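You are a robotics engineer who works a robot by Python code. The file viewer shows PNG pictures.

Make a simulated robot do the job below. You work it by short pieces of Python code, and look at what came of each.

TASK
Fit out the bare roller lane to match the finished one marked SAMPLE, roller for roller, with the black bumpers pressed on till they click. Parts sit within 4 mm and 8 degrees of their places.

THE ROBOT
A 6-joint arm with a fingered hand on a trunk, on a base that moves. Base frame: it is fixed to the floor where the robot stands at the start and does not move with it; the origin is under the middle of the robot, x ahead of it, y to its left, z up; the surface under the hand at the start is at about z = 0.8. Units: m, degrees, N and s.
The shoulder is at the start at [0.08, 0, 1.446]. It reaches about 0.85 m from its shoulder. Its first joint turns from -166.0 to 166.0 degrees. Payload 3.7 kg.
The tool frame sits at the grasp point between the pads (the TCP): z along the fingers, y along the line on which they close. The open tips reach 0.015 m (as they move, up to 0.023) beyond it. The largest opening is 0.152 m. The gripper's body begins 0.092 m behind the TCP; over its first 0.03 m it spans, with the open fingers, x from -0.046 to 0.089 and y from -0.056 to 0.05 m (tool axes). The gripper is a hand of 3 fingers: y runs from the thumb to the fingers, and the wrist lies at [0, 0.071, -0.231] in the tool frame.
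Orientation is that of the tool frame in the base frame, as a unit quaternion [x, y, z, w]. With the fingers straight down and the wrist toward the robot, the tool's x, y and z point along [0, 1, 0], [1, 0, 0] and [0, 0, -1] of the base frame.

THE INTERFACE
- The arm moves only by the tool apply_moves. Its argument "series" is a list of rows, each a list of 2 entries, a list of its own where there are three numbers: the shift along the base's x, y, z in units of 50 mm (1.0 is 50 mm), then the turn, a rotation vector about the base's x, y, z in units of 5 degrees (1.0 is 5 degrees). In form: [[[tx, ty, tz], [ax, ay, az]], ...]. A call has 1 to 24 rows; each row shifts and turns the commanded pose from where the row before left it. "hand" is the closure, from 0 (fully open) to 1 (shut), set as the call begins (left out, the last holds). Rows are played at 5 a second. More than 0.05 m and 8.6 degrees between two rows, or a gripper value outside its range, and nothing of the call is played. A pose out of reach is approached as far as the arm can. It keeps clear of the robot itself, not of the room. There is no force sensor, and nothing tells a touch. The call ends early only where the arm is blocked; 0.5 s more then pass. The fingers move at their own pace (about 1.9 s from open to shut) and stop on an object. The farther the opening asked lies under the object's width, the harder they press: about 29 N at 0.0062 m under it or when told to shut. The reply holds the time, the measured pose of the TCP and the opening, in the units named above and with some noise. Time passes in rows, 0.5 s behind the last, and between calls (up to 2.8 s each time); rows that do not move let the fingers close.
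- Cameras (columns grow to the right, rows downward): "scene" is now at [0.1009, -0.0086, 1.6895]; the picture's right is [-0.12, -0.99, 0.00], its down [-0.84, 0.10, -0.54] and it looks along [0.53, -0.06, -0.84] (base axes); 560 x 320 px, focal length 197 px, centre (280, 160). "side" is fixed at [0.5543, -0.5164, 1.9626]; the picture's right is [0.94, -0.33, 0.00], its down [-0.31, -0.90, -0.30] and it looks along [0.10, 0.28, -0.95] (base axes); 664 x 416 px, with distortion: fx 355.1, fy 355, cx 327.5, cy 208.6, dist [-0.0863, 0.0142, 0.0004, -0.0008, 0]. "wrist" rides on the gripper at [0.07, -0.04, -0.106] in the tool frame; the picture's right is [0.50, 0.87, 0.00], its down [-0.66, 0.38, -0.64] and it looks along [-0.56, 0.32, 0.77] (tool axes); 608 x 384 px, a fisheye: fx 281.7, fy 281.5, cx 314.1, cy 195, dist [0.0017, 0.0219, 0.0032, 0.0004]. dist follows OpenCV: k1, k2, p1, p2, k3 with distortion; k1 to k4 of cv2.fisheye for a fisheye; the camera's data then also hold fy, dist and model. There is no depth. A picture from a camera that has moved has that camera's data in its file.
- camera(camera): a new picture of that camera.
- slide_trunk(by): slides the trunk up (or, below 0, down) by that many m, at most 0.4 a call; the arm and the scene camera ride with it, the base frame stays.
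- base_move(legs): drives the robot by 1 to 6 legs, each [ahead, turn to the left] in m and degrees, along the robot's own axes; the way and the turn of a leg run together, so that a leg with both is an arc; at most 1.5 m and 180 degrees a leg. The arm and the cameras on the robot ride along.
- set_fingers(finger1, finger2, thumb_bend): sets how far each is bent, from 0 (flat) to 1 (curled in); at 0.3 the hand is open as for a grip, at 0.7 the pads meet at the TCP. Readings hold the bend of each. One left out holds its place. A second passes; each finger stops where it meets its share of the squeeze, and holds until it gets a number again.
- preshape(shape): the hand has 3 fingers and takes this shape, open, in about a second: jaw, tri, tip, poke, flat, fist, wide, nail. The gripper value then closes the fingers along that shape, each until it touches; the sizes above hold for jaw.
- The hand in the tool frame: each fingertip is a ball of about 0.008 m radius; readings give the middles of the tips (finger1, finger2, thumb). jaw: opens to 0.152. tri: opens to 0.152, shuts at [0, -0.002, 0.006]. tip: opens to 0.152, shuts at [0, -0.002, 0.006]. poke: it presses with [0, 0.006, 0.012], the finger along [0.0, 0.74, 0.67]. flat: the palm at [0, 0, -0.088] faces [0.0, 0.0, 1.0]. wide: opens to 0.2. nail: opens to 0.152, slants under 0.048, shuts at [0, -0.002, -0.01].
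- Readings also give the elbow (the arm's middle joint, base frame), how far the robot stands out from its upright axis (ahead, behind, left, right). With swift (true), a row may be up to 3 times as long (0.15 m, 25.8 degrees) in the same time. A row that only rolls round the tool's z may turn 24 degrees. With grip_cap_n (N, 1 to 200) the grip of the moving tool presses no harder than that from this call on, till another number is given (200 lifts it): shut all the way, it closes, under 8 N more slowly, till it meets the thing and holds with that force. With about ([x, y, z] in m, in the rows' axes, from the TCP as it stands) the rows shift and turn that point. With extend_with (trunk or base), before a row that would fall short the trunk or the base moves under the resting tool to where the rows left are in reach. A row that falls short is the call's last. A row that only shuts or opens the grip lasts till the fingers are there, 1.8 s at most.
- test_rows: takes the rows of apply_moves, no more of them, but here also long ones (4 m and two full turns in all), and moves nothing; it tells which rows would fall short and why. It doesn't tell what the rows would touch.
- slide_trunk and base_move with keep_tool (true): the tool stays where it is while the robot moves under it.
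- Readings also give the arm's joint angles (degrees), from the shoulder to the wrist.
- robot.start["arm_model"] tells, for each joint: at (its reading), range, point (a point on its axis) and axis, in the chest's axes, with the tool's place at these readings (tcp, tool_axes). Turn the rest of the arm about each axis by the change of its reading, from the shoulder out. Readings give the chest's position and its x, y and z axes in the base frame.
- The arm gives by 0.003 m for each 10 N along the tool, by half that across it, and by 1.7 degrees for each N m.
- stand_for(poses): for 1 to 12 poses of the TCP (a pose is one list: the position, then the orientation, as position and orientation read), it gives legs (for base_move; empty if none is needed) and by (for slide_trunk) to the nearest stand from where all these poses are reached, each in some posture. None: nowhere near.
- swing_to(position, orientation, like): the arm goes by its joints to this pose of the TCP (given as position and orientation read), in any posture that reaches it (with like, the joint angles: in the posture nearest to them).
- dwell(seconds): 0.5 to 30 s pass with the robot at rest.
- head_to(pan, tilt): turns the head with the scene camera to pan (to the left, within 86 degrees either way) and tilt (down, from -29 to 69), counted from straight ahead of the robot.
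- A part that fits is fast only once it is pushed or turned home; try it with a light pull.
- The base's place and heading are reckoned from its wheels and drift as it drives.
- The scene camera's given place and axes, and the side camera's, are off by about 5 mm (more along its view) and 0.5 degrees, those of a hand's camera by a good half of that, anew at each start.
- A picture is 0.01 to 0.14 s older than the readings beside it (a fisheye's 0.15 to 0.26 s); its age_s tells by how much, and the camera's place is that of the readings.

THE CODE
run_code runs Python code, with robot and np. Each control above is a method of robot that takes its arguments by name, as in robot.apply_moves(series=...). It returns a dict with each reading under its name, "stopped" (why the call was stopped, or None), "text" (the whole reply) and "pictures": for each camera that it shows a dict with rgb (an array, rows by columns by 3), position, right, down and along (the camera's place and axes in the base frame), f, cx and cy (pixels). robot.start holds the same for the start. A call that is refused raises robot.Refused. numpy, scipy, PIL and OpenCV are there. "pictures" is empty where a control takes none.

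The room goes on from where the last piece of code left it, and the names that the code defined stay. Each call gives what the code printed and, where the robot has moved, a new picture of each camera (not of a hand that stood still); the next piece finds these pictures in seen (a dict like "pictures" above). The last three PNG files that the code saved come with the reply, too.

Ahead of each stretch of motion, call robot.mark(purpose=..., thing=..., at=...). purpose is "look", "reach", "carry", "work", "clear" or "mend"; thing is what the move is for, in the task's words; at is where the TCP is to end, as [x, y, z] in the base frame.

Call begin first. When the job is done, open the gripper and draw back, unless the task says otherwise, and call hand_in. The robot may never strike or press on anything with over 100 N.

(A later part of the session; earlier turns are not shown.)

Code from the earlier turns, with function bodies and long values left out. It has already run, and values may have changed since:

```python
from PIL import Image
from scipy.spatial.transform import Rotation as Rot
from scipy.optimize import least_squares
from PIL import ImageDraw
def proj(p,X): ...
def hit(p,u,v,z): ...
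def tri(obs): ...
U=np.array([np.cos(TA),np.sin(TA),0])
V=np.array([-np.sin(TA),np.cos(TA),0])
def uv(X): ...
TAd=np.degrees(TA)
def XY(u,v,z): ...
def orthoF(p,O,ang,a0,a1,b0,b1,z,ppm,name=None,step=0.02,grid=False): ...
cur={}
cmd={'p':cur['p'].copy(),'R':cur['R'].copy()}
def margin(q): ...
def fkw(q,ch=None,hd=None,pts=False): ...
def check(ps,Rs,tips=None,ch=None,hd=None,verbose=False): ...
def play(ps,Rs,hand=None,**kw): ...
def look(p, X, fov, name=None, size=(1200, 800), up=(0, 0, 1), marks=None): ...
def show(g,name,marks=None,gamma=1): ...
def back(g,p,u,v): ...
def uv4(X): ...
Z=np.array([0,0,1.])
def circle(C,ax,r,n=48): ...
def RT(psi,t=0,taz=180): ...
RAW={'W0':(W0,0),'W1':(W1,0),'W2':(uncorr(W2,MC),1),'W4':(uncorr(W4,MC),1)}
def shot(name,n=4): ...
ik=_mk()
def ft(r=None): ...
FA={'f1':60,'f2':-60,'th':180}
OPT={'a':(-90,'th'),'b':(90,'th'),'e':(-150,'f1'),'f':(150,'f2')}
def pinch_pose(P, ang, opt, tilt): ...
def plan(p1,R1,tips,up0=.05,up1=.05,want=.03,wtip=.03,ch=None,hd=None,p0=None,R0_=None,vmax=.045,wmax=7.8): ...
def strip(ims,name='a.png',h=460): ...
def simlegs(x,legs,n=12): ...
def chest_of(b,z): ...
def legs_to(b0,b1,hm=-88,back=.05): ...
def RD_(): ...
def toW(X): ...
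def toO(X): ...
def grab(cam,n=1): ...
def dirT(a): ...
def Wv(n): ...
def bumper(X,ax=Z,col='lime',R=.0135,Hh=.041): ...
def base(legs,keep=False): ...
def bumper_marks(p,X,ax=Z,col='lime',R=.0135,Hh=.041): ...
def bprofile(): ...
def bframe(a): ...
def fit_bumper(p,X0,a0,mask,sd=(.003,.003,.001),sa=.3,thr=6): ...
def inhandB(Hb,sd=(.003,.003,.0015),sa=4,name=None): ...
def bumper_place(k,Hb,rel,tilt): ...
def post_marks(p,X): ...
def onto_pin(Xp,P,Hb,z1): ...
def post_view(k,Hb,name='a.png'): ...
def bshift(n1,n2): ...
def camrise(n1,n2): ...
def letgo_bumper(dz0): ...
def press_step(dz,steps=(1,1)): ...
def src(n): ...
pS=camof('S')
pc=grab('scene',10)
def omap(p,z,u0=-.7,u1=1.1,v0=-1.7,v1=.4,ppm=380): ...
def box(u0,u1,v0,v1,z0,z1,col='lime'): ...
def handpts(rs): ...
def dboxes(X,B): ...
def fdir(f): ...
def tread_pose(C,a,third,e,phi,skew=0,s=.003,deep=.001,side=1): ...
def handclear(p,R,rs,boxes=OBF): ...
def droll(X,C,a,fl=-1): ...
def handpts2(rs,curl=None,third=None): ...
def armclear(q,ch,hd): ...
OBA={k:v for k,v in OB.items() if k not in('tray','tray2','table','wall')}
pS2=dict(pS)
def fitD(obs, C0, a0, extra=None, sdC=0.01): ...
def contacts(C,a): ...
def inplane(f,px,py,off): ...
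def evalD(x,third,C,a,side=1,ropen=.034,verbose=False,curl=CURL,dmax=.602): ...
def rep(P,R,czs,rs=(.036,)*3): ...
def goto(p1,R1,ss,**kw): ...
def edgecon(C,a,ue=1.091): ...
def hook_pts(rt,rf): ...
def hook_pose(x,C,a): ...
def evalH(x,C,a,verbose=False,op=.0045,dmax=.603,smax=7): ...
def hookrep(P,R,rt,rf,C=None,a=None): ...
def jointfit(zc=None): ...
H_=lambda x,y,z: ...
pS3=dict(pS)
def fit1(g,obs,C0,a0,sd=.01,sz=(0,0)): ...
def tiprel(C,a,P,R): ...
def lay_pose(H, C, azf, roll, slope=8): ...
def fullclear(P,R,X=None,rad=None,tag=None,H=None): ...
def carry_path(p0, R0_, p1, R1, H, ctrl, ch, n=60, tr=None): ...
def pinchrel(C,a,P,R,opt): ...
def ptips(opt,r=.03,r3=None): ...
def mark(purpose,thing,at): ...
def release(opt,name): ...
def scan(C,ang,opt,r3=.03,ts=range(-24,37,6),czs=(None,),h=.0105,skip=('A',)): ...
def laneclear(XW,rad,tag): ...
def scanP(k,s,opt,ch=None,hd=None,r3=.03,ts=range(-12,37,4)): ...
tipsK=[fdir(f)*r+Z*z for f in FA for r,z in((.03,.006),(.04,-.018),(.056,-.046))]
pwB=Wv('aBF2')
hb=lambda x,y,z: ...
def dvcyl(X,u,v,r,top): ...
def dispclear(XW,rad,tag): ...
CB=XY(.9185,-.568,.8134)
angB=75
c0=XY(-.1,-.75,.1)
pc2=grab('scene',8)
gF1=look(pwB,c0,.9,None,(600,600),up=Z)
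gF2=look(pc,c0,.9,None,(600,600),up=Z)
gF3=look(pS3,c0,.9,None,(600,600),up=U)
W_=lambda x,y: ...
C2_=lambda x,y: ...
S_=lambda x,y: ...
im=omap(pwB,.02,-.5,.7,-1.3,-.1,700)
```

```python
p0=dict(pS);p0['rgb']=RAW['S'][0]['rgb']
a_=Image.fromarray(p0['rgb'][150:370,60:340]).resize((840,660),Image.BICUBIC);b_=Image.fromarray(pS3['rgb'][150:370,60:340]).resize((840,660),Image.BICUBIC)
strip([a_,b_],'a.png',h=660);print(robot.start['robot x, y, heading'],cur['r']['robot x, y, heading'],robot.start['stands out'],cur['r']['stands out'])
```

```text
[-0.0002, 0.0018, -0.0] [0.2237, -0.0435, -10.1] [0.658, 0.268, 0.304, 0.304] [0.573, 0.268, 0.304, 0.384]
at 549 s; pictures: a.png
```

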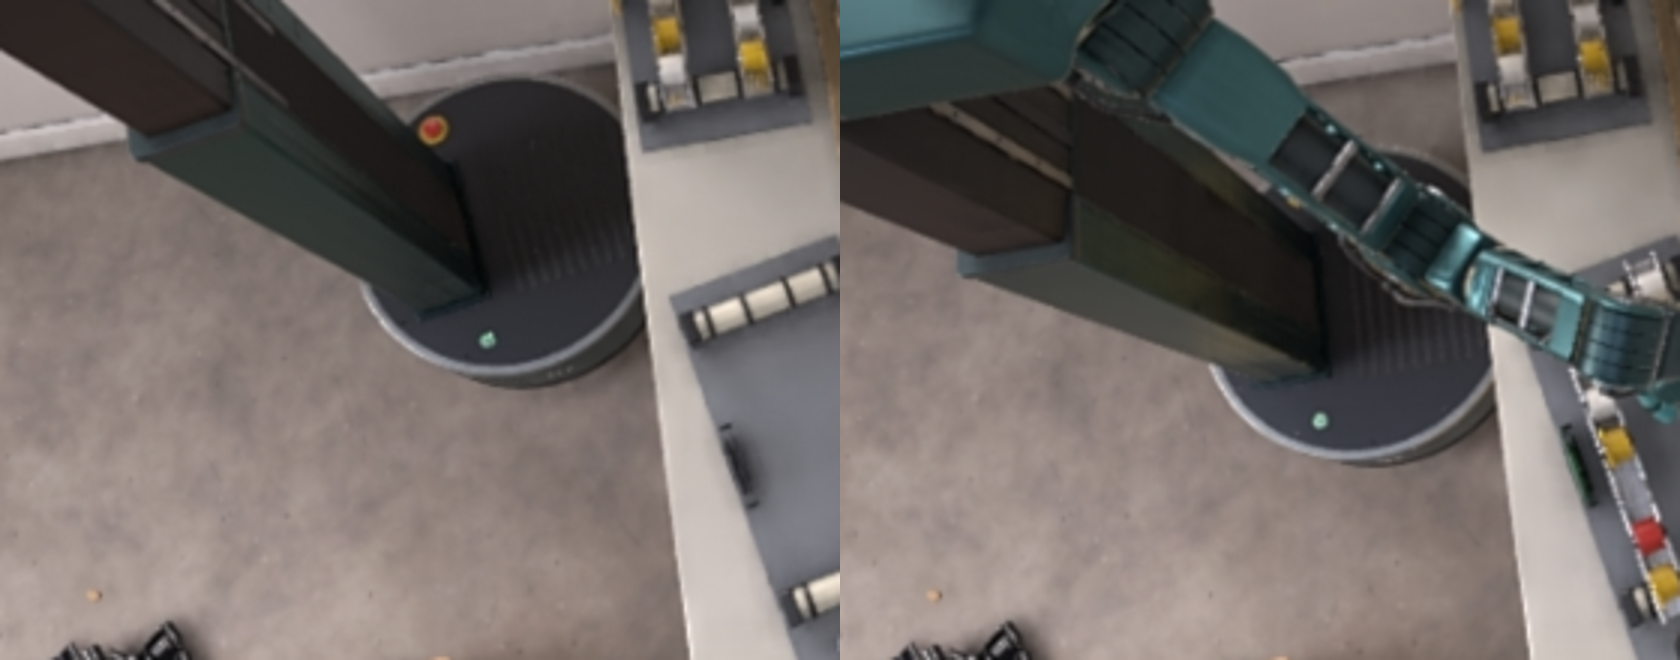

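```python
pts=np.array([(1212,365),(1260,432),(1340,463),(1430,447),(1495,392),(1400,149),(1468,188)],float);pts=np.c_[(pts[:,0]-840+.5)/3+60-.5,(pts[:,1]+.5)/3+150-.5]
bc=toW(cur['r']['robot x, y, heading'][:2]+[0])
r=least_squares(lambda x:[np.linalg.norm((hit(pS3,*q,x[0])-bc)[:2])-x[1] for q in pts],[.2,.27]);print('rim height, radius',r.x,r.fun.round(4))
hB,rB=r.x
for nme,q in(('column foot front right',(1328,372)),('back right',(1262,385)),('front left',(1315,232)),('green',(1320,421))):
    print(nme,uv(hit(pS3,(q[0]-840+.5)/3+59.5,(q[1]+.5)/3+149.5,hB)-bc))
print('lower edge',[round(float(np.linalg.norm((hit(pS3,(1400-840)/3+60,466/3+150,z)-bc)[:2])),3) for z in(.03,.1,.2)])
g=look(pS3,bc+Z*.2,.9,None,(800,800),up=U);show(g,'a.png',[(circle(bc+Z*hB,Z,rB),'lime'),(circle(bc+Z*.03,Z,.268),'red')],.8)
```

```text
rim height, radius [0.20635321 0.26981423] [ 0.0074  0.0045  0.0016  0.0023  0.0021 -0.0014 -0.0165]
column foot front right [-0.075 -0.113  0.206]
back right [-0.186 -0.117  0.206]
front left [-0.077  0.13   0.206]
green [-0.095 -0.19   0.206]
lower edge [0.272, 0.277, 0.285]
at 549 s; pictures: a.png
```

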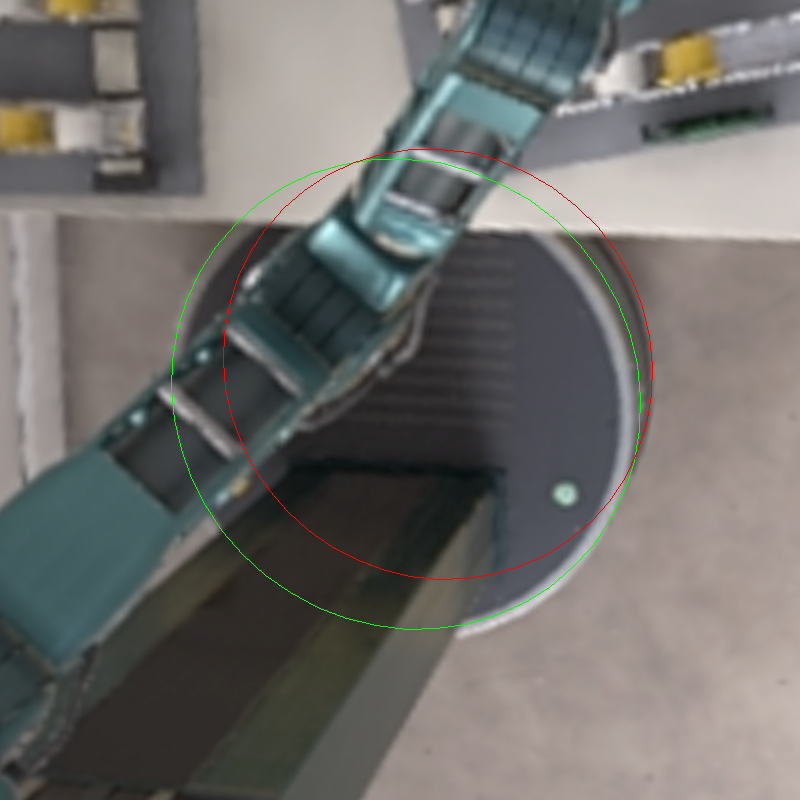

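```python
pts=[back(g,pS3,*q) for q in((460,637),(560,590),(625,490),(633,400),(600,295),(548,237),(225,232),(185,295),(174,350))]
r=least_squares(lambda x:[np.linalg.norm((hit(pS3,*q,x[0])-bc)[:2])-x[1] for q in pts],[.2,.27]);print('rim height, radius',r.x,r.fun.round(4))
Cf=XY(-.018,-1.01,.014)
for b in((.2248,-.33),(.2248,-.40),(.25,-.40),(.2,-.33)):
    print(b,'flap corner',round(np.hypot(b[0]-.05,b[1]+.55),3),'C',round(np.hypot(b[0]+.018,b[1]+1.01),3))
q_=robot.stand_for(poses=[list(toO(Cf))+list(Rot.from_matrix(RD_().T@RT(65,10,65)).as_quat())]);print(q_)
```

```text
rim height, radius [0.24931083 0.26477855] [ 0.0047  0.0072  0.0049  0.001  -0.0007 -0.0059  0.0008 -0.0024 -0.0096]
(0.2248, -0.33) flap corner 0.281 C 0.722
(0.2248, -0.4) flap corner 0.23 C 0.657
(0.25, -0.4) flap corner 0.25 C 0.666
(0.2, -0.33) flap corner 0.266 C 0.714
{'stopped': None, 'text': 'legs: None\nby: None', 'legs': None, 'by': None, 'pictures': {}}
at 549 s; pictures: scene, wrist, side
```

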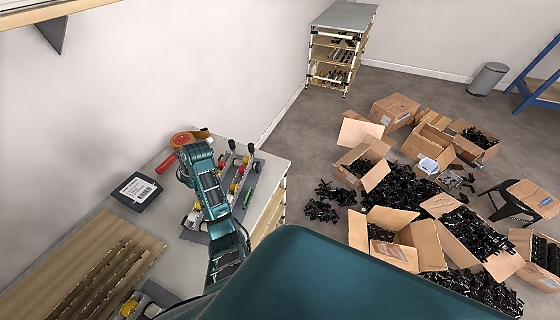

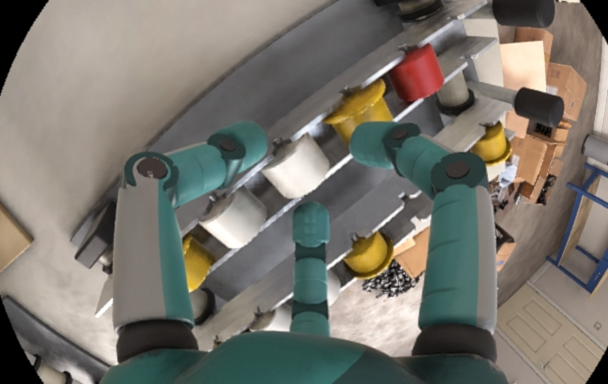

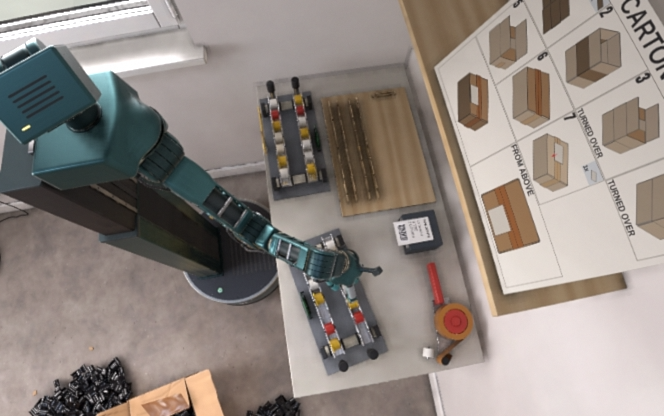

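```python
def sf(P,R):
    r=robot.stand_for(poses=[[float(x) for x in list(toO(P))+list(Rot.from_matrix(RD_().T@R).as_quat())]])
    if r['legs'] is None: return None
    b=toW(cur['r']['robot x, y, heading'][:2]+[0]);e=simlegs([b@U,b@V,cur['hd']-TAd],r['legs'])[-1]
    return np.round(e,3).tolist(),r['by'],round(float(np.hypot(e[0]-P@U,e[1]-P@V)),3)
for P_ in(XY(.22,-.5,.02),XY(.2,-.7,.02),XY(.1,-.9,.02),XY(-.4,0,.02),Cf,Cf+Z*.05,Cf+Z*.15,Cf+Z*.3,Cf+Z*.5,XY(.7,-1.2,.5),XY(.7,-1.2,.02)):
    az=np.degrees(np.arctan2(-.1-P_@V,.22-P_@U));print(uv(P_),[sf(P_,RT(az+20,t,az)) for t in(0,25)])
```

```text
[ 0.22 -0.5   0.02] [([0.15, -0.008, -29.999], -0.6, 0.497), ([-0.0, -0.083, 15.001], -0.6, 0.472)]
[ 0.2  -0.7   0.02] [([0.15, -0.233, 0.001], -0.6, 0.47), ([0.15, -0.233, 0.001], -0.6, 0.47)]
[ 0.1  -0.9   0.02] [None, None]
[-0.4   0.    0.02] [None, ([0.075, 0.067, -89.999], -0.6, 0.48)]
[-0.018 -1.01   0.014] [None, None]
[-0.018 -1.01   0.064] [None, None]
[-0.018 -1.01   0.164] [None, None]
[-0.018 -1.01   0.314] [None, ([-0.225, -0.308, -29.999], -0.6, 0.732)]
[-0.018 -1.01   0.514] [None, ([-0.225, -0.308, -29.999], -0.5, 0.732)]
[ 0.7 -1.2  0.5] [([0.75, -0.983, -14.999], -0.1, 0.223), ([0.676, -1.207, 15.001], -0.1, 0.025)]
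[ 0.7  -1.2   0.02] [None, None]
at 549 s; pictures: scene, wrist, side
```

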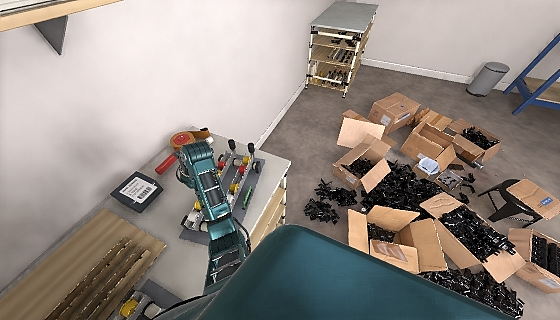

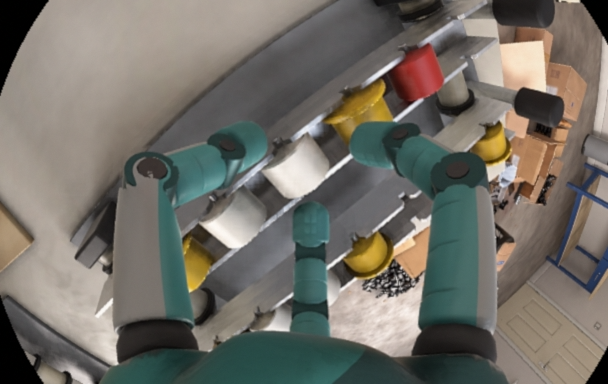

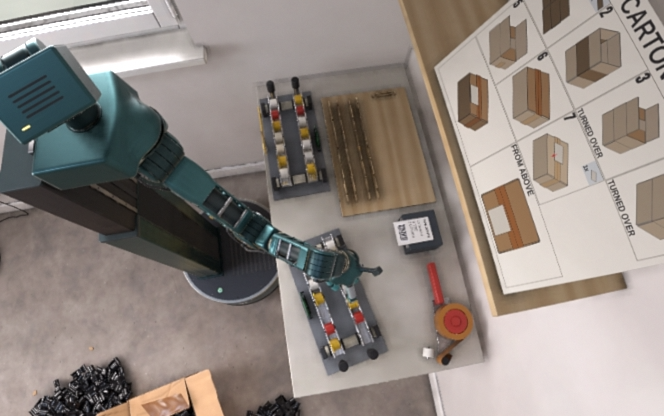

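```python
for vs in(-.30,-.32):
    print('stand v',vs)
    for cz in(1.18,1.2,1.22,1.24,1.26,1.28):
        ch,hd=chest_of((.2248,vs,0),cz);o=[]
        for opt_ in 'be':
            for t in(32,36,40):
                p_,R_=pinch_pose(CB+Z*.011,angB,opt_,t);q,d=ik(p_,R_,ch,hd)
                if q is not None and d<.602 and margin(q)>3: o.append((opt_,t,round(d,3),round(armclear(q,ch,hd)[0]*1e3),round(q[6])))
        print('  ',cz,'pick',o,'| place',{o_:[(x[0],x[2]) for x in scanP(1,1,o_,ch,hd,r3=.011,ts=range(24,41,4))] for o_ in 'e'})
b0=[bc@U,bc@V,cur['hd']-TAd];L_=legs_to(b0,(.2245,-.315,0),back=.045);print(L_);tr=simlegs(b0,L_);print(tr[::3].round(3),'min flap',np.hypot(tr[:,0]-.047,tr[:,1]+.545).min())
```

```text
stand v -0.3
   1.18 pick [('b', 32, np.float64(0.531), 8, 163), ('b', 36, np.float64(0.525), 0, 161), ('b', 40, np.float64(0.521), -9, 158), ('e', 36, np.float64(0.6), 79, 35), ('e', 40, np.float64(0.587), 61, 36)] | place {'e': []}
   1.2 pick [('b', 32, np.float64(0.538), 19, 161), ('b', 36, np.float64(0.533), 10, 158), ('b', 40, np.float64(0.529), -1, 154), ('e', 40, np.float64(0.593), 70, 33)] | place {'e': []}
   1.22 pick [('b', 32, np.float64(0.546), 23, 159), ('b', 36, np.float64(0.541), 12, 155), ('b', 40, np.float64(0.538), -1, 150), ('e', 40, np.float64(0.598), 75, 30)] | place {'e': []}
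   1.24 pick [('b', 32, np.float64(0.554), 25, 156), ('b', 36, np.float64(0.55), 12, 151), ('b', 40, np.float64(0.548), -1, 144)] | place {'e': [(40, 115)]}
   1.26 pick [('b', 32, np.float64(0.564), 25, 152), ('b', 36, np.float64(0.56), 12, 146), ('b', 40, np.float64(0.558), -1, 136)] | place {'e': [(28, 119), (32, 117), (36, 116), (40, 115)]}
   1.28 pick [('b', 32, np.float64(0.573), 25, 146), ('b', 36, np.float64(0.57), 12, 137), ('b', 40, np.float64(0.569), -1, 122)] | place {'e': [(24, 119), (28, 118), (32, 117), (36, 116), (40, 115)]}
stand v -0.32
   1.18 pick [('b', 32, np.float64(0.522), 4, 167), ('b', 36, np.float64(0.517), -3, 165), ('b', 40, np.float64(0.513), -12, 162), ('e', 36, np.float64(0.59), 69, 40), ('e', 40, np.float64(0.577), 51, 39)] | place {'e': []}
   1.2 pick [('b', 32, np.float64(0.53), 15, 165), ('b', 36, np.float64(0.525), 7, 163), ('b', 40, np.float64(0.521), -2, 160), ('e', 36, np.float64(0.595), 78, 37), ('e', 40, np.float64(0.583), 62, 37)] | place {'e': []}
   1.22 pick [('b', 32, np.float64(0.538), 22, 163), ('b', 36, np.float64(0.533), 11, 160), ('b', 40, np.float64(0.531), -1, 156), ('e', 36, np.float64(0.6), 84, 34), ('e', 40, np.float64(0.589), 70, 34)] | place {'e': []}
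   1.24 pick [('b', 32, np.float64(0.547), 24, 161), ('b', 36, np.float64(0.543), 12, 157), ('b', 40, np.float64(0.54), -1, 152), ('e', 40, np.float64(0.595), 75, 31)] | place {'e': [(40, 117)]}
   1.26 pick [('b', 32, np.float64(0.556), 25, 158), ('b', 36, np.float64(0.553), 12, 153), ('b', 40, np.float64(0.551), -1, 144)] | place {'e': [(32, 119), (36, 118), (40, 117)]}
   1.28 pick [('b', 32, np.float64(0.566), 25, 153), ('b', 36, np.float64(0.563), 12, 146), ('b', 40, np.float64(0.562), -1, 133)] | place {'e': [(24, 121), (28, 120), (32, 119), (36, 118), (40, 117)]}
[[-0.045, np.float64(-88.00081946519317)], [np.float64(0.318441967193913), 0], [np.float64(0.02740222974933318), 88]]
[[ 2.2500e-01 -8.0000e-03  1.0000e-03]
 [ 2.1400e-01 -6.0000e-03 -2.1999e+01]
 [ 2.0400e-01  0.0000e+00 -4.4000e+01]
 [ 1.9800e-01  1.0000e-02 -6.6000e+01]
 [ 1.9600e-01  2.0000e-02 -8.8000e+01]
 [ 1.9800e-01 -5.9000e-02 -8.8000e+01]
 [ 2.0100e-01 -1.3900e-01 -8.8000e+01]
 [ 2.0400e-01 -2.1800e-01 -8.8000e+01]
 [ 2.0700e-01 -2.9800e-01 -8.8000e+01]
 [ 2.0800e-01 -3.0400e-01 -6.6000e+01]
 [ 2.1200e-01 -3.1000e-01 -4.4000e+01]
 [ 2.1800e-01 -3.1400e-01 -2.2000e+01]
 [ 2.2400e-01 -3.1500e-01  0.0000e+00]] min flap 0.2870064419354448
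at 549 s; pictures: none, as the robot has not moved
```

```python
czB=1.26;best=[]
for uu in(.76,.8,.84):
  for vv in(-.34,-.38,-.42):
    for zz in(.95,.98):
      for an,t in((40,30),(60,35),(75,39),(25,30)):
        p_,R_=pinch_pose(XY(uu,vv,zz),an,'e',t);mm=99;dm=0;ac=9
        for b in tr[::2]:
            ch,hd=chest_of(b,czB);q,d=ik(p_,R_,ch,hd);dm=max(dm,d);mm=min(mm,margin(q))
            if q is not None: ac=min(ac,armclear(q,ch,hd)[0])
        if dm<.592 and mm>4 and ac>.02: best.append((round(min(mm,(.6-dm)*400),1),uu,vv,zz,an,t,round(dm,3),round(mm),round(ac,3)))
best.sort(reverse=True)
for b in best[:12]: print(b)
```

```text
(np.float64(7.5), 0.8, -0.34, 0.95, 25, 30, np.float64(0.571), 7, np.float64(0.052))
(np.float64(4.6), 0.8, -0.38, 0.95, 25, 30, np.float64(0.588), 7, np.float64(0.055))
at 549 s; pictures: none, as the robot has not moved
```

```python
opt='e';pB,RB=pinch_pose(CB+Z*.011,angB,opt,38);bT=(.2245,-.315,0);pW=pB+V*(b0[1]-bT[1])+Z*.135
mark('clear','white roller in far slot 4',pW);cmd['p']=cmd['p']+Z*.002
ps,Rs,info=plan(pW,RB,tipsK,up0=.02,up1=.001,want=.03,wtip=.03,p0=cmd['p']+Z*.028,vmax=.04);print(info)
ps=[cmd['p']+Z*.008,cmd['p']+Z*.024]+ps;Rs=[cmd['R']]*2+Rs;cmd['p']=cmd['p']-Z*.002
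X,rad,tag=handpts([.031]*3);print([(fullclear(P_,R_,X,rad,tag)[0],laneclear(P_+X@R_.T,rad,tag)[0]) for P_,R_ in zip(ps,Rs)]);check(ps,Rs)
# sweep of the arm with the base
q,_=ik(pW,RB,cur['ch'],cur['hd']);o=[]
for b in tr:
    ch,hd=chest_of(b,1.26);P_,R_=fkw(q,ch,hd);o.append((fullclear(P_,R_,X,rad,tag),round(armclear(q,ch,hd)[0],3)))
print(min(o),min(x[1] for x in o))
```

```text
{'rows': 11, 'arm': np.float64(0.074), 'tip': np.float64(0.034), 'margin': np.float64(5.0), 'zmax': np.float64(0.971), 'q': [30.0, 60.0, 50.0, 37.0, -102.0, 44.0]}
[(-5.8, 8.0), (10.2, 19.2), (22.6, 28.2), (31.7, 36.2), (38.2, 44.0), (51.4, 58.3), (65.0, 72.5), (76.8, 87.5), (66.7, 105.6), (62.6, 122.8), (63.8, 144.3), (68.0, 164.0), (69.9, 171.8)]
rows 13 margin 5.0 dmax 0.577 jump 8 {'upper': (0.074, 'lane8'), 'fore': (0.074, 'shelf'), 'wrist': (0.074, 'shelf'), 'cam': (0.115, 'lane4')} end q [  30.   60.   50.   37. -102.   44.]
((32.1, 'f2', 'bF'), np.float64(0.178)) 0.072
at 549 s; pictures: none, as the robot has not moved
```

```python
play(ps,Rs);ft()
mark('mend','white roller by the tape dispenser',pB+Z*.135)
base(L_[:2])
pwF=shot('F1',8);pcF=grab('scene',8)
Image.fromarray(pwF['rgb']).resize((1520,960),Image.BICUBIC).save('a.png');Image.fromarray(pcF['rgb']).resize((1680,960),Image.BICUBIC).save('b.png')
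```

```text
t 552.4 err [-1.   0.8  1.5] [-0.25  0.17 -0.15] q [  30.1   59.2   51.7   37.3 -102.7   44.9] chest [ 0.21817212 -0.04569953  1.2597    ] bend [0.58, 0.58, 0.58] open 0.0387
t 552.4 r [31.3 31.9 30.1] z [6.4 7.2 5.8] bend [0.58, 0.58, 0.58] stopped None
time: 560.1
position: [-0.1196, -0.7377, 0.9731]
orientation: [0.724, -0.608, 0.111, 0.306]
opening: 0.0387
shape: fingers
bend: [0.58, 0.58, 0.58]
fingertips: [[0.0269, 0.0161, 0.0064], [-0.0274, 0.0163, 0.0072], [0.0003, -0.0301, 0.0058]]
joint angles: [30.1, 59.1, 0.0, 51.9, 37.3, -102.7, 45.0]
elbow: [0.0067, -0.3998, 1.114]
trunk travel left (down, up): [-0.621, 0.219]
robot x, y, heading: [0.1951, -0.0638, -94.5]
stands out: [0.741, 0.268, 0.304, 0.344]
chest position: [0.1914, -0.0619, 1.2598]
chest axes: [[-0.0784, -0.9969, 0.0], [0.9969, -0.0784, 0.0005], [-0.0005, 0.0, 1.0]]
head pan, tilt: [-65.1, 49.9]
stopped in leg 2: the robot was blocked (the scanner: something stands in the base's way); the commanded pose is now the measured one
t 560.1 base [ 0.2002 -0.0328  0.    ] -84.4 tcp [ 0.0086 -0.7515  0.9731]
at 560 s; pictures: scene, wrist, side, a.png, b.png
```

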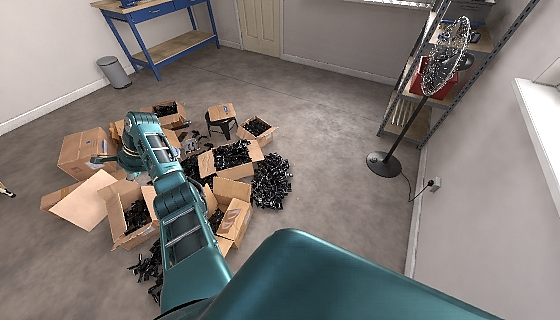

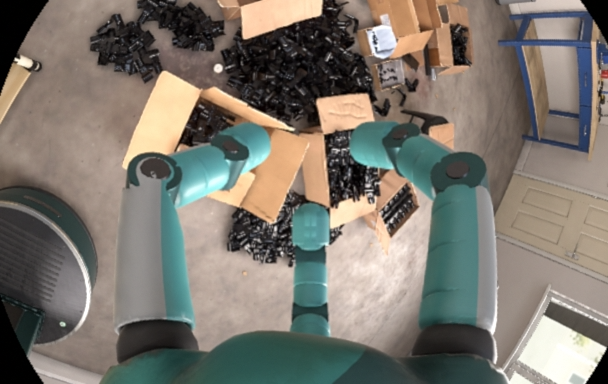

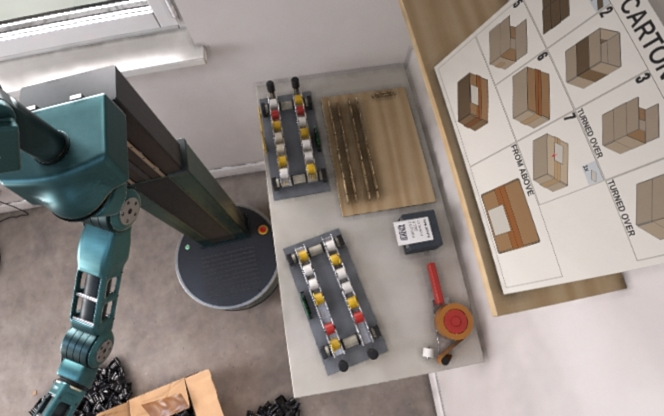

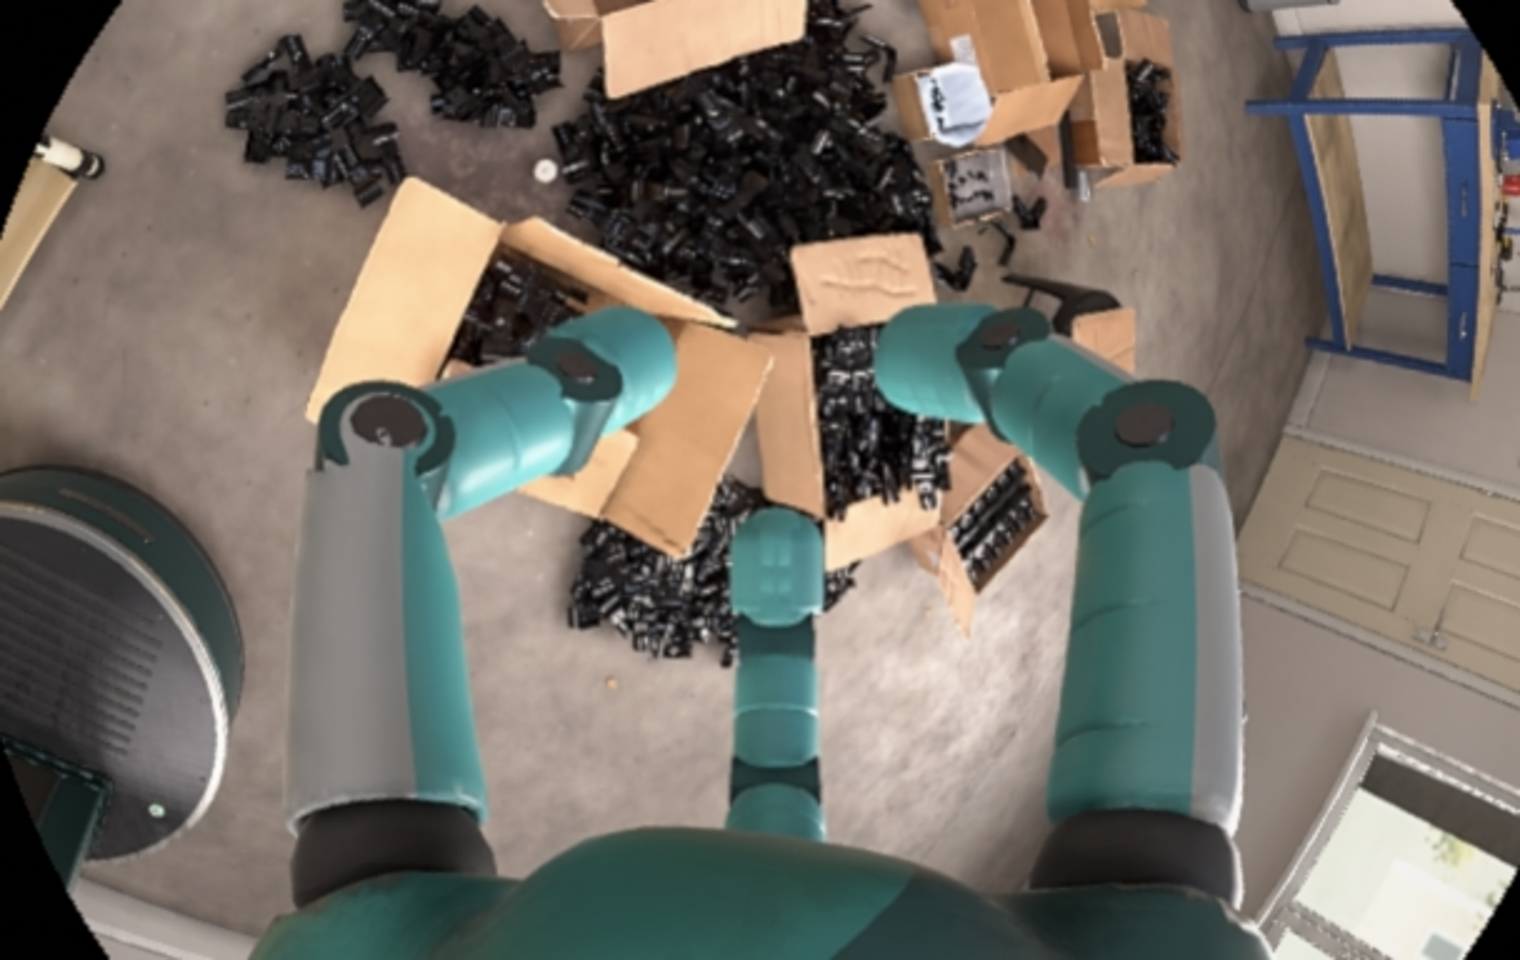

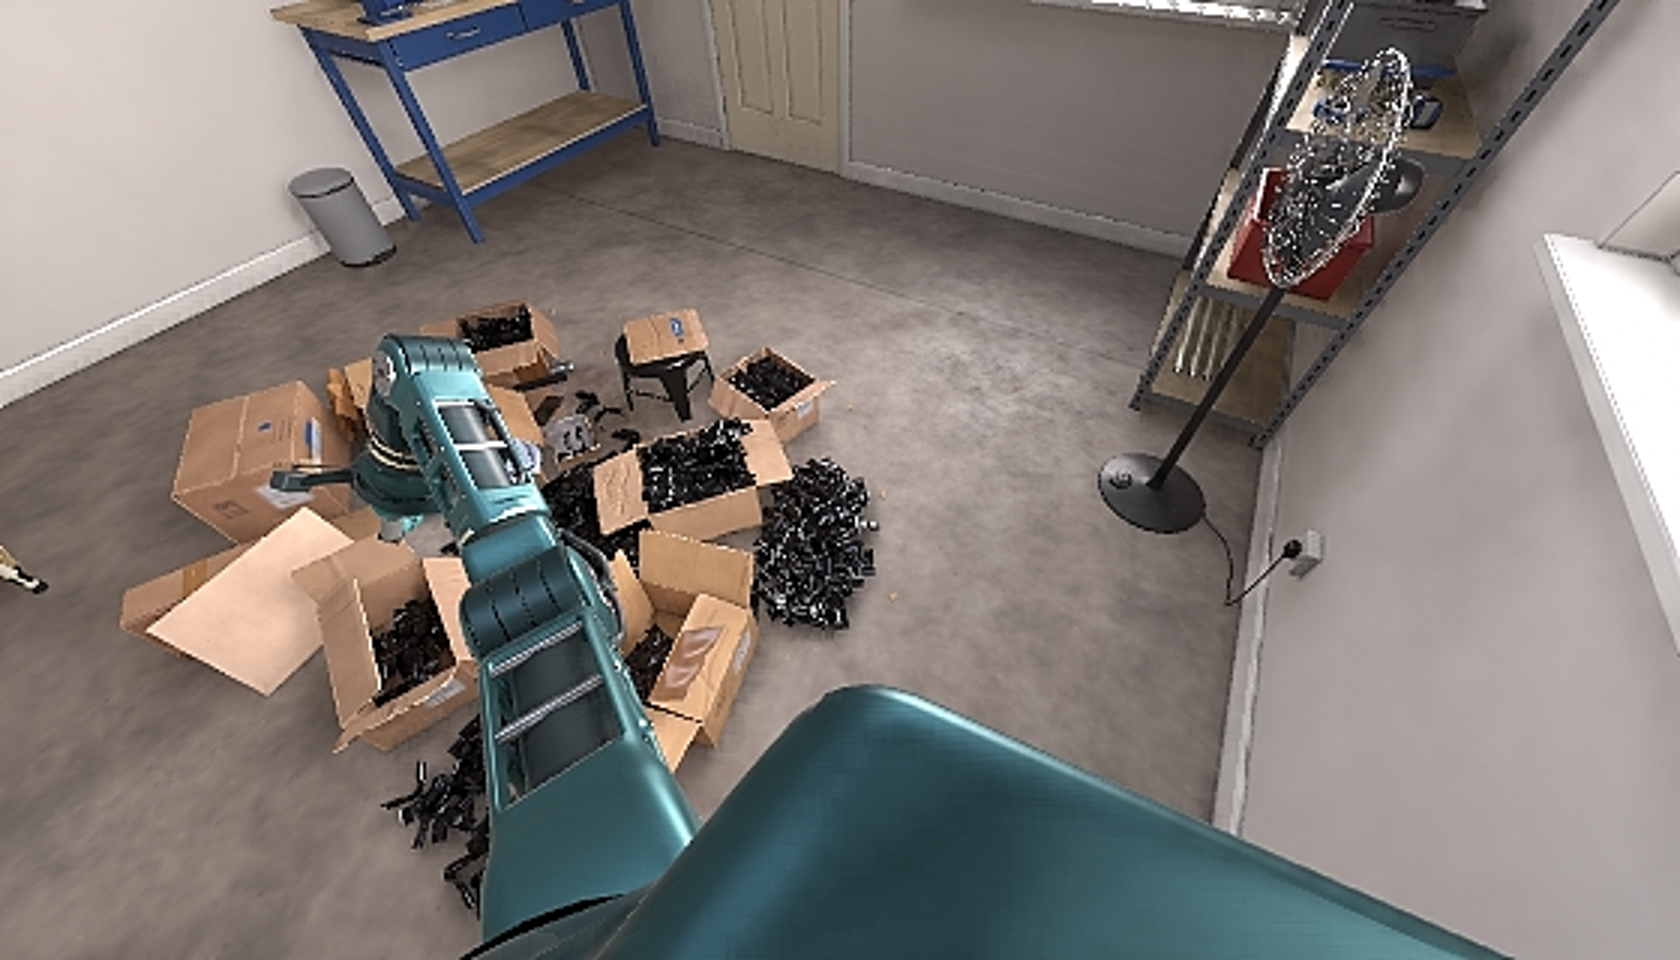

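```python
F_=lambda x,y:(pwF,(x+.5)/2.5-.5,(y+.5)/2.5-.5)
pS4=dict(pS);pS4['rgb']=grab('side',8)['rgb']
for k,ob in {'C top':[F_(546,170),(pwB,*back(gF1,pwB,130,347))],'flap outer far':[F_(408,177),W_(194,358)],'flap outer near':[F_(306,415),S_(1372,240)],'flap hinge far':[F_(503,224),W_(198,300)],'far flap corner':[F_(535,216),C2_(795,160)],'far flap corner 2':[F_(738,323),C2_(939,56)],'carton2 flap':[F_(608,96),C2_(655,115)],'carton2 flap b':[F_(803,35),C2_(728,145)]}.items():
    X_,e=tri(ob);print(k,uv(X_),e)
print('table leg foot',uv(hit(*F_(92,166),0.02)),uv(pwF['position']))
im=omap(pwF,.02,-.5,.8,-1.5,-.1,700);im.save('a.png')
Cf=hit(*F_(546,170),.028);print(uv4(Cf));g=look(pwF,Cf,.2,None,(700,700),up=U);show(g,'b.png',[],.7)
```

```text
C top [ 0.01  -0.991  0.068] [array([-0.9,  1.4]), array([ 0.6, -1.4])]
flap outer far [ 0.139 -0.837  0.244] [array([-0.4,  0.6]), array([ 0.2, -0.6])]
flap outer near [ 0.062 -0.556  0.25 ] [array([0.3, 2.8]), array([1.3, 1.1])]
flap hinge far [ 0.015 -0.872  0.203] [array([-0.8,  1.3]), array([ 0.5, -1.2])]
far flap corner [-0.001 -0.874  0.366] [array([2. , 3.5]), array([-1.6, -1. ])]
far flap corner 2 [-0.273 -0.956  0.33 ] [array([2.6, 2.4]), array([-2.1, -0.4])]
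carton2 flap [ 0.077 -1.037  0.35 ] [array([ -7.7, -11.7]), array([5.3, 2.8])]
carton2 flap b [ -2.179  -9.018 -10.105] [array([-0.4, -0.6]), array([0.5, 0.2])]
table leg foot [ 0.531 -0.603  0.02 ] [ 0.084 -0.731  1.083]
[ 0.0081 -1.0081  0.028 ]
at 560 s; pictures: a.png, b.png
```

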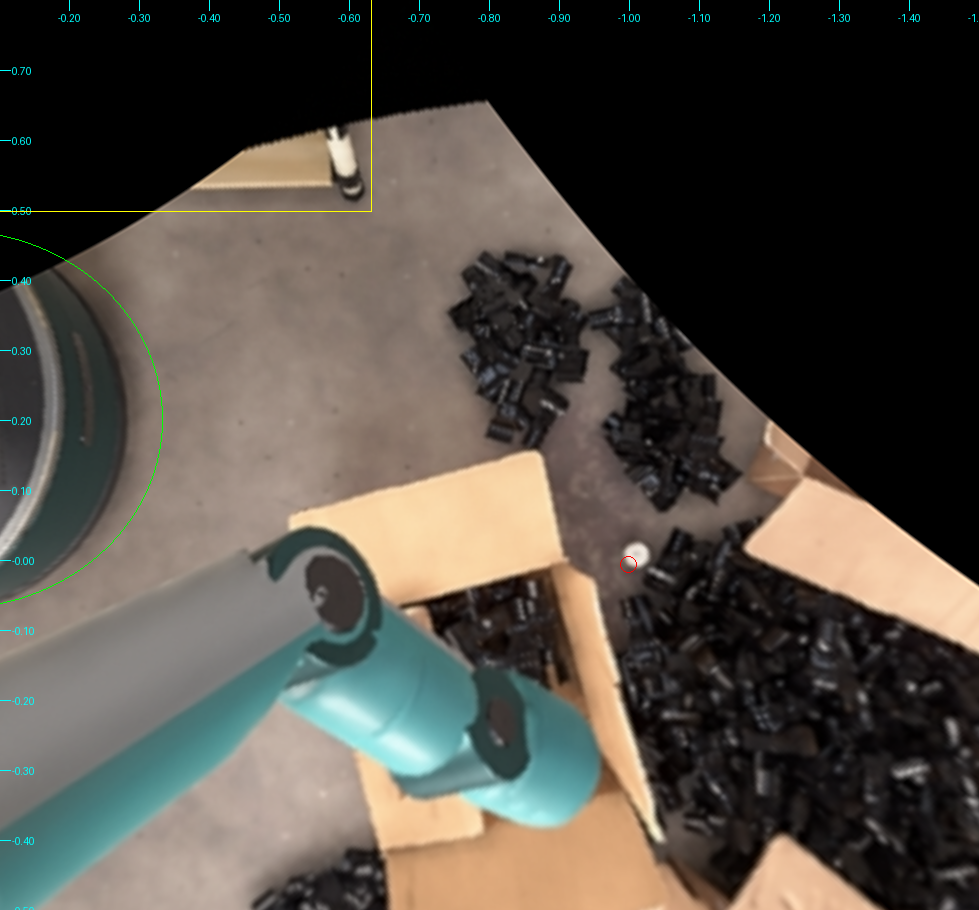

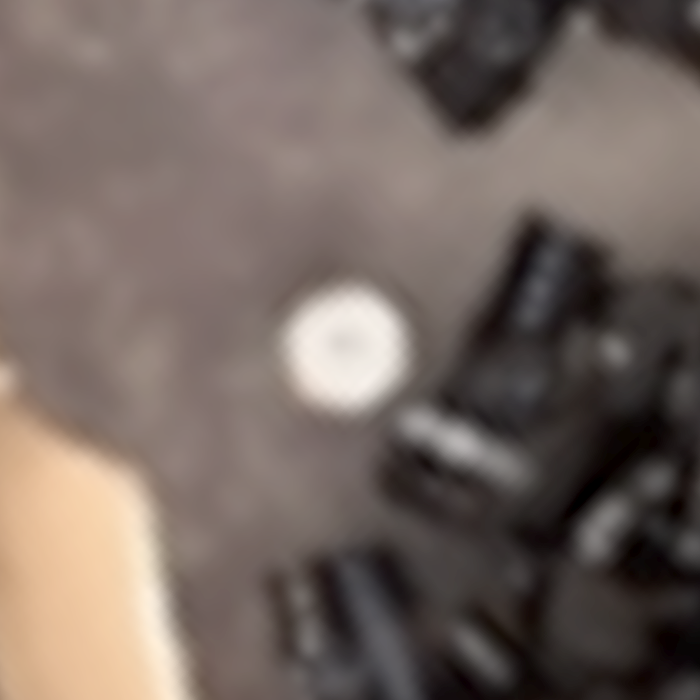

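```python
def blob(rgb,x,y,kind,r=6):
    f=rgb[y-r:y+r+1,x-r:x+r+1].astype(float);w=(f[...,0]-f[...,2] if kind=='R' else f[...,1]-f[...,0]*.5-f[...,2]*.2);w=np.clip(w-np.median(w)-(w.max()-np.median(w))*.3,0,None);yy,xx=np.mgrid[y-r:y+r+1,x-r:x+r+1];return (xx*w).sum()/w.sum(),(yy*w).sum()/w.sum()
r0,g0=blob(pS2['rgb'],213,214,'R'),blob(pS2['rgb'],220,290,'G');r1,g1_=blob(pS4['rgb'],263,230,'R'),blob(pS4['rgb'],187,247,'G');print(r0,g0,r1,g1_)
gw=blob(pwF['rgb'],63,324,'G',4);X_,e=tri([(pS4,*g1_),(pwF,*gw)]);print('green lamp',uv4(X_),e)
for z_ in(.2,.22,.25):
    A0,B0,A1,B1=[hit(pS4,*q,z_+dz) for q,dz in((r0,.02),(g0,0),(r1,.02),(g1_,0))]
    th=np.arctan2(*(A1-B1)[1::-1])-np.arctan2(*(A0-B0)[1::-1]);Q=Rot.from_euler('z',th).as_matrix();c1=(A1+B1)/2+Q@(bc-(A0+B0)/2)
    print(z_,uv(A0-bc),uv(B0-bc),'turn %.2f'%np.degrees(th),'centre',uv4(c1))
```

```text
(np.float64(213.05514316012724), np.float64(213.98409331919407)) (np.float64(219.50774288433257), np.float64(289.7976468552643)) (np.float64(262.2811718470883), np.float64(229.9305704418245)) (np.float64(186.77146606674168), np.float64(246.96541057367833))
green lamp [-0.0056  0.0336  0.2421] [array([0.3, 0.1]), array([0.3, 0.4])]
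0.2 [-0.094  0.2    0.22 ] [-0.098 -0.189  0.2  ] turn -86.63 centre [ 0.1761 -0.0408  0.    ]
0.22 [-0.088  0.193  0.24 ] [-0.092 -0.191  0.22 ] turn -86.63 centre [ 0.1857 -0.0402  0.    ]
0.25 [-0.079  0.182  0.27 ] [-0.083 -0.195  0.25 ] turn -86.63 centre [ 0.2001 -0.0393  0.    ]
at 560 s; pictures: none, as the robot has not moved
```

```python
Cf=XY(-.022,-1.003,.014)
for az in(-30,-15,0,15,75,90,110,130):
    for dl in(0,.04,.08,.12,.16,.2,.25,.3):
        P_=Cf+dirT(az)*dl+Z*.004;r_=sf(P_,RT(az,25,az))
        if r_ is not None: print(az,dl,r_,'C from centre %.3f'%np.hypot(r_[0][0]-Cf@U,r_[0][1]-Cf@V));break
    else: print(az,None)
```

```text
-30 None
-15 0.3 ([0.744, -0.959, -84.399], -0.6, 0.491) C from centre 0.767
0 0.3 ([0.751, -1.034, -99.399], -0.6, 0.474) C from centre 0.774
15 0.3 ([0.744, -0.959, -99.399], -0.6, 0.477) C from centre 0.767
75 0.25 ([0.148, -0.264, -24.399], -0.6, 0.508) C from centre 0.758
90 0.3 ([0.148, -0.264, -24.399], -0.6, 0.471) C from centre 0.758
110 0.25 ([-0.225, -0.301, 5.601], -0.6, 0.482) C from centre 0.731
130 None
at 560 s; pictures: scene, wrist, side
```

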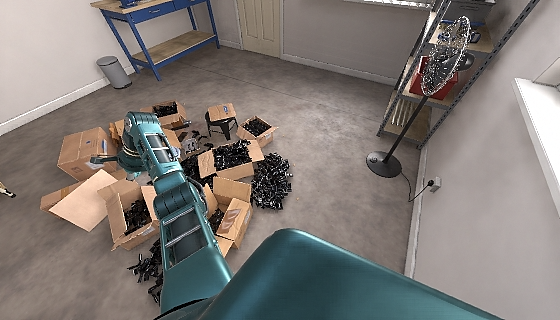

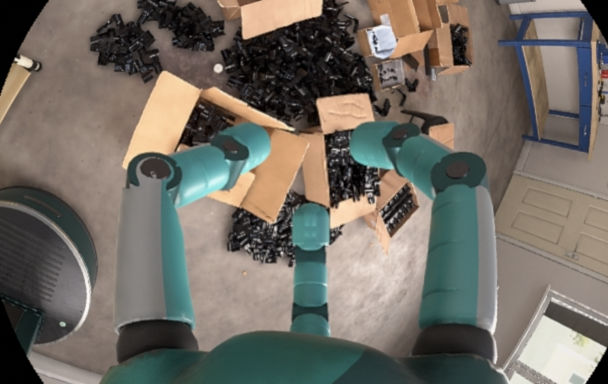

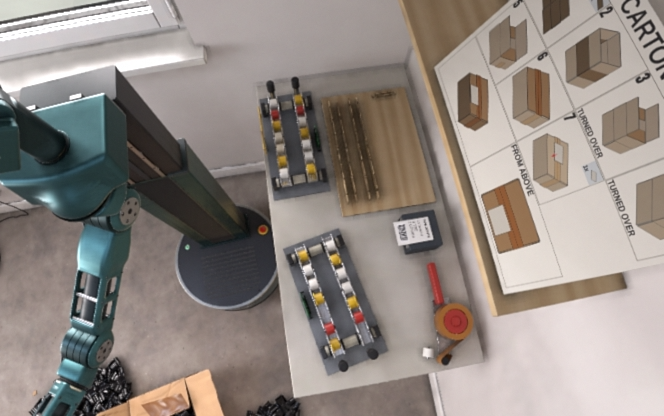

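```python
def rotcam(p,th,about):
    Q=Rot.from_euler('z',th,degrees=True).as_matrix();p=dict(p);p['position']=about+Q@(p['position']-about)
    for k in('right','down','along'): p[k]=Q@p[k]
    return p
bN_=toW(cur['r']['robot x, y, heading'][:2]+[0]);pcF2=rotcam(pcF,-2.,bN_);pwF2=rotcam(pwF,-2.,bN_)
def rmap(p,z=0.,u0=-3.,u1=1.3,v0=-3.6,v1=.7,ppm=200,step=.5):
    im=orthoF(p,np.zeros(3),TAd,u0,u1,v0,v1,z,ppm,None,step);a=np.array(im)
    H,W=a.shape[:2];X=(u1-np.arange(H)/ppm)[:,None,None]*U+(v1-np.arange(W)/ppm)[None,:,None]*V+Z*z;a[((X-p['position'])@p['along'])<(.05 if p.get('model')!='fisheye' else -.3)]=0
    im=Image.fromarray(a);d=ImageDraw.Draw(im);f=lambda u,v:((v1-v)*ppm,(u1-u)*ppm)
    for x in np.arange(np.ceil(u0/step)*step,u1,step): d.line([f(x,v0),f(x,v1)],fill=(0,120,160));d.text((3,f(x,0)[1]),'%.1f'%x,fill='cyan')
    for y in np.arange(np.ceil(v0/step)*step,v1,step): d.line([f(u0,y),f(u1,y)],fill=(0,120,160));d.text((f(0,y)[0]+2,3),'%.1f'%y,fill='cyan')
    d.rectangle([f(1.09,.45),f(.498,-.63)],outline='yellow');return im,d,f
strip([rmap(pcF2)[0],rmap(pc2)[0]],'a.png',h=860);rmap(pwF2)[0].save('b.png')
```

```text
at 560 s; pictures: a.png, b.png
```

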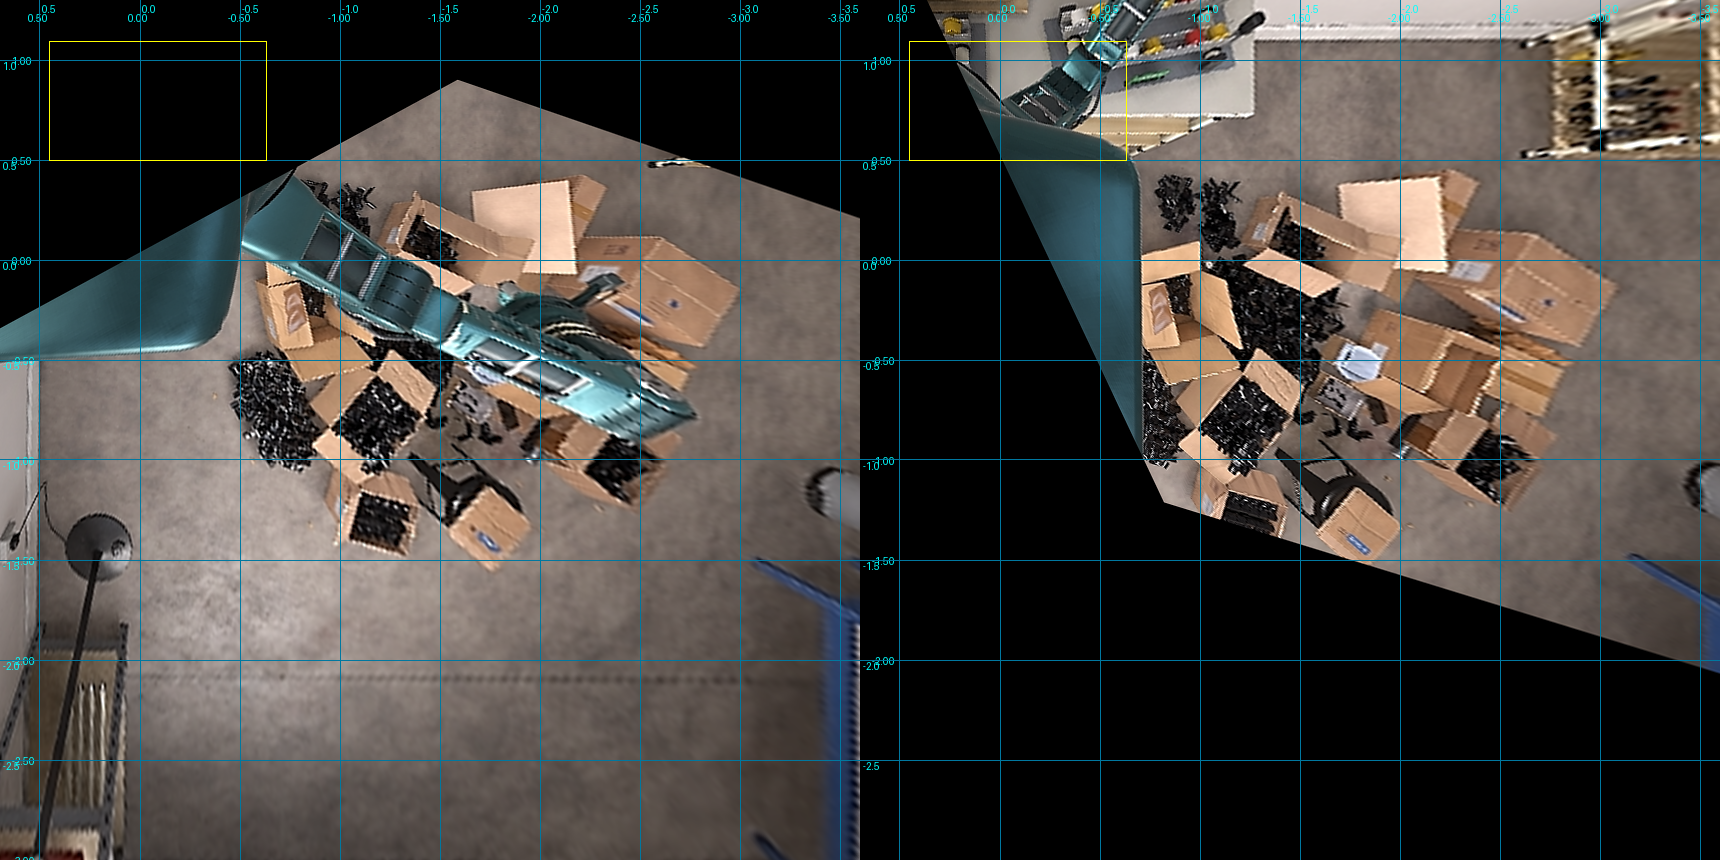

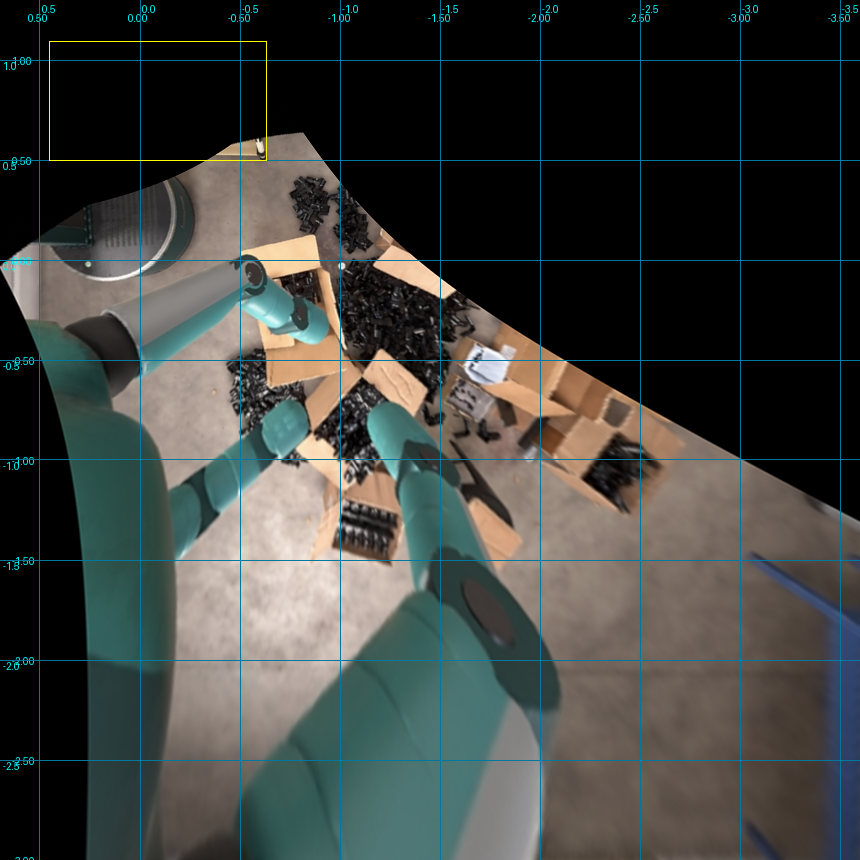

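```python
c0=XY(.35,-2.1,.1);cands=[]
for n in RAW:
    if n in('S','C2'): continue
    p_=Wv(n);w=proj(p_,c0)
    if 30<w[0]<580 and 20<w[1]<360 and (c0-p_['position'])@p_['along']>.2*np.linalg.norm(c0-p_['position']):
        x,y=np.round(w).astype(int);f=p_['rgb'][y-15:y+16,x-15:x+16].astype(float);cands.append((round(float(((f[...,0]-f[...,2])>45).mean()),2),n,uv(p_['position']).tolist(),(x,y)))
cands.sort(reverse=True);print(cands[:14])
gG1=look(pc2,c0,2.2,None,(640,640),up=Z);gG2=look(pcF2,c0,2.2,None,(640,640),up=Z);gG3=look(Wv(cands[0][1]),c0,2.2,None,(640,640),up=Z)
strip([show(x,None,[],.9) for x in(gG1,gG2,gG3)],'a.png',h=640)
```

```text
[(0.54, 'W101', [0.717, -0.494, 1.009], (np.int64(572), np.int64(26))), (0.53, 'W93', [0.802, -0.465, 1.043], (np.int64(536), np.int64(48))), (0.53, 'W100', [0.717, -0.494, 1.009], (np.int64(572), np.int64(26))), (0.52, 'W94', [0.802, -0.465, 1.043], (np.int64(536), np.int64(48))), (0.5, 'W99', [0.717, -0.494, 1.013], (np.int64(571), np.int64(26))), (0.49, 'W98', [0.719, -0.498, 1.039], (np.int64(568), np.int64(25))), (0.44, 'W183', [0.77, -0.324, 1.017], (np.int64(542), np.int64(35))), (0.42, 'W182', [0.77, -0.325, 1.02], (np.int64(541), np.int64(35))), (0.42, 'W181', [0.767, -0.322, 1.042], (np.int64(541), np.int64(44))), (0.42, 'W180', [0.767, -0.322, 1.042], (np.int64(541), np.int64(44))), (0.06, 'W57', [0.712, -0.246, 1.006], (np.int64(562), np.int64(39))), (0.04, 'W58', [0.712, -0.246, 1.006], (np.int64(562), np.int64(39))), (0.0, 'W60', [0.713, -0.247, 0.981], (np.int64(565), np.int64(41))), (0.0, 'W59', [0.713, -0.247, 0.981], (np.int64(565), np.int64(41)))]
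at 560 s; pictures: a.png
```

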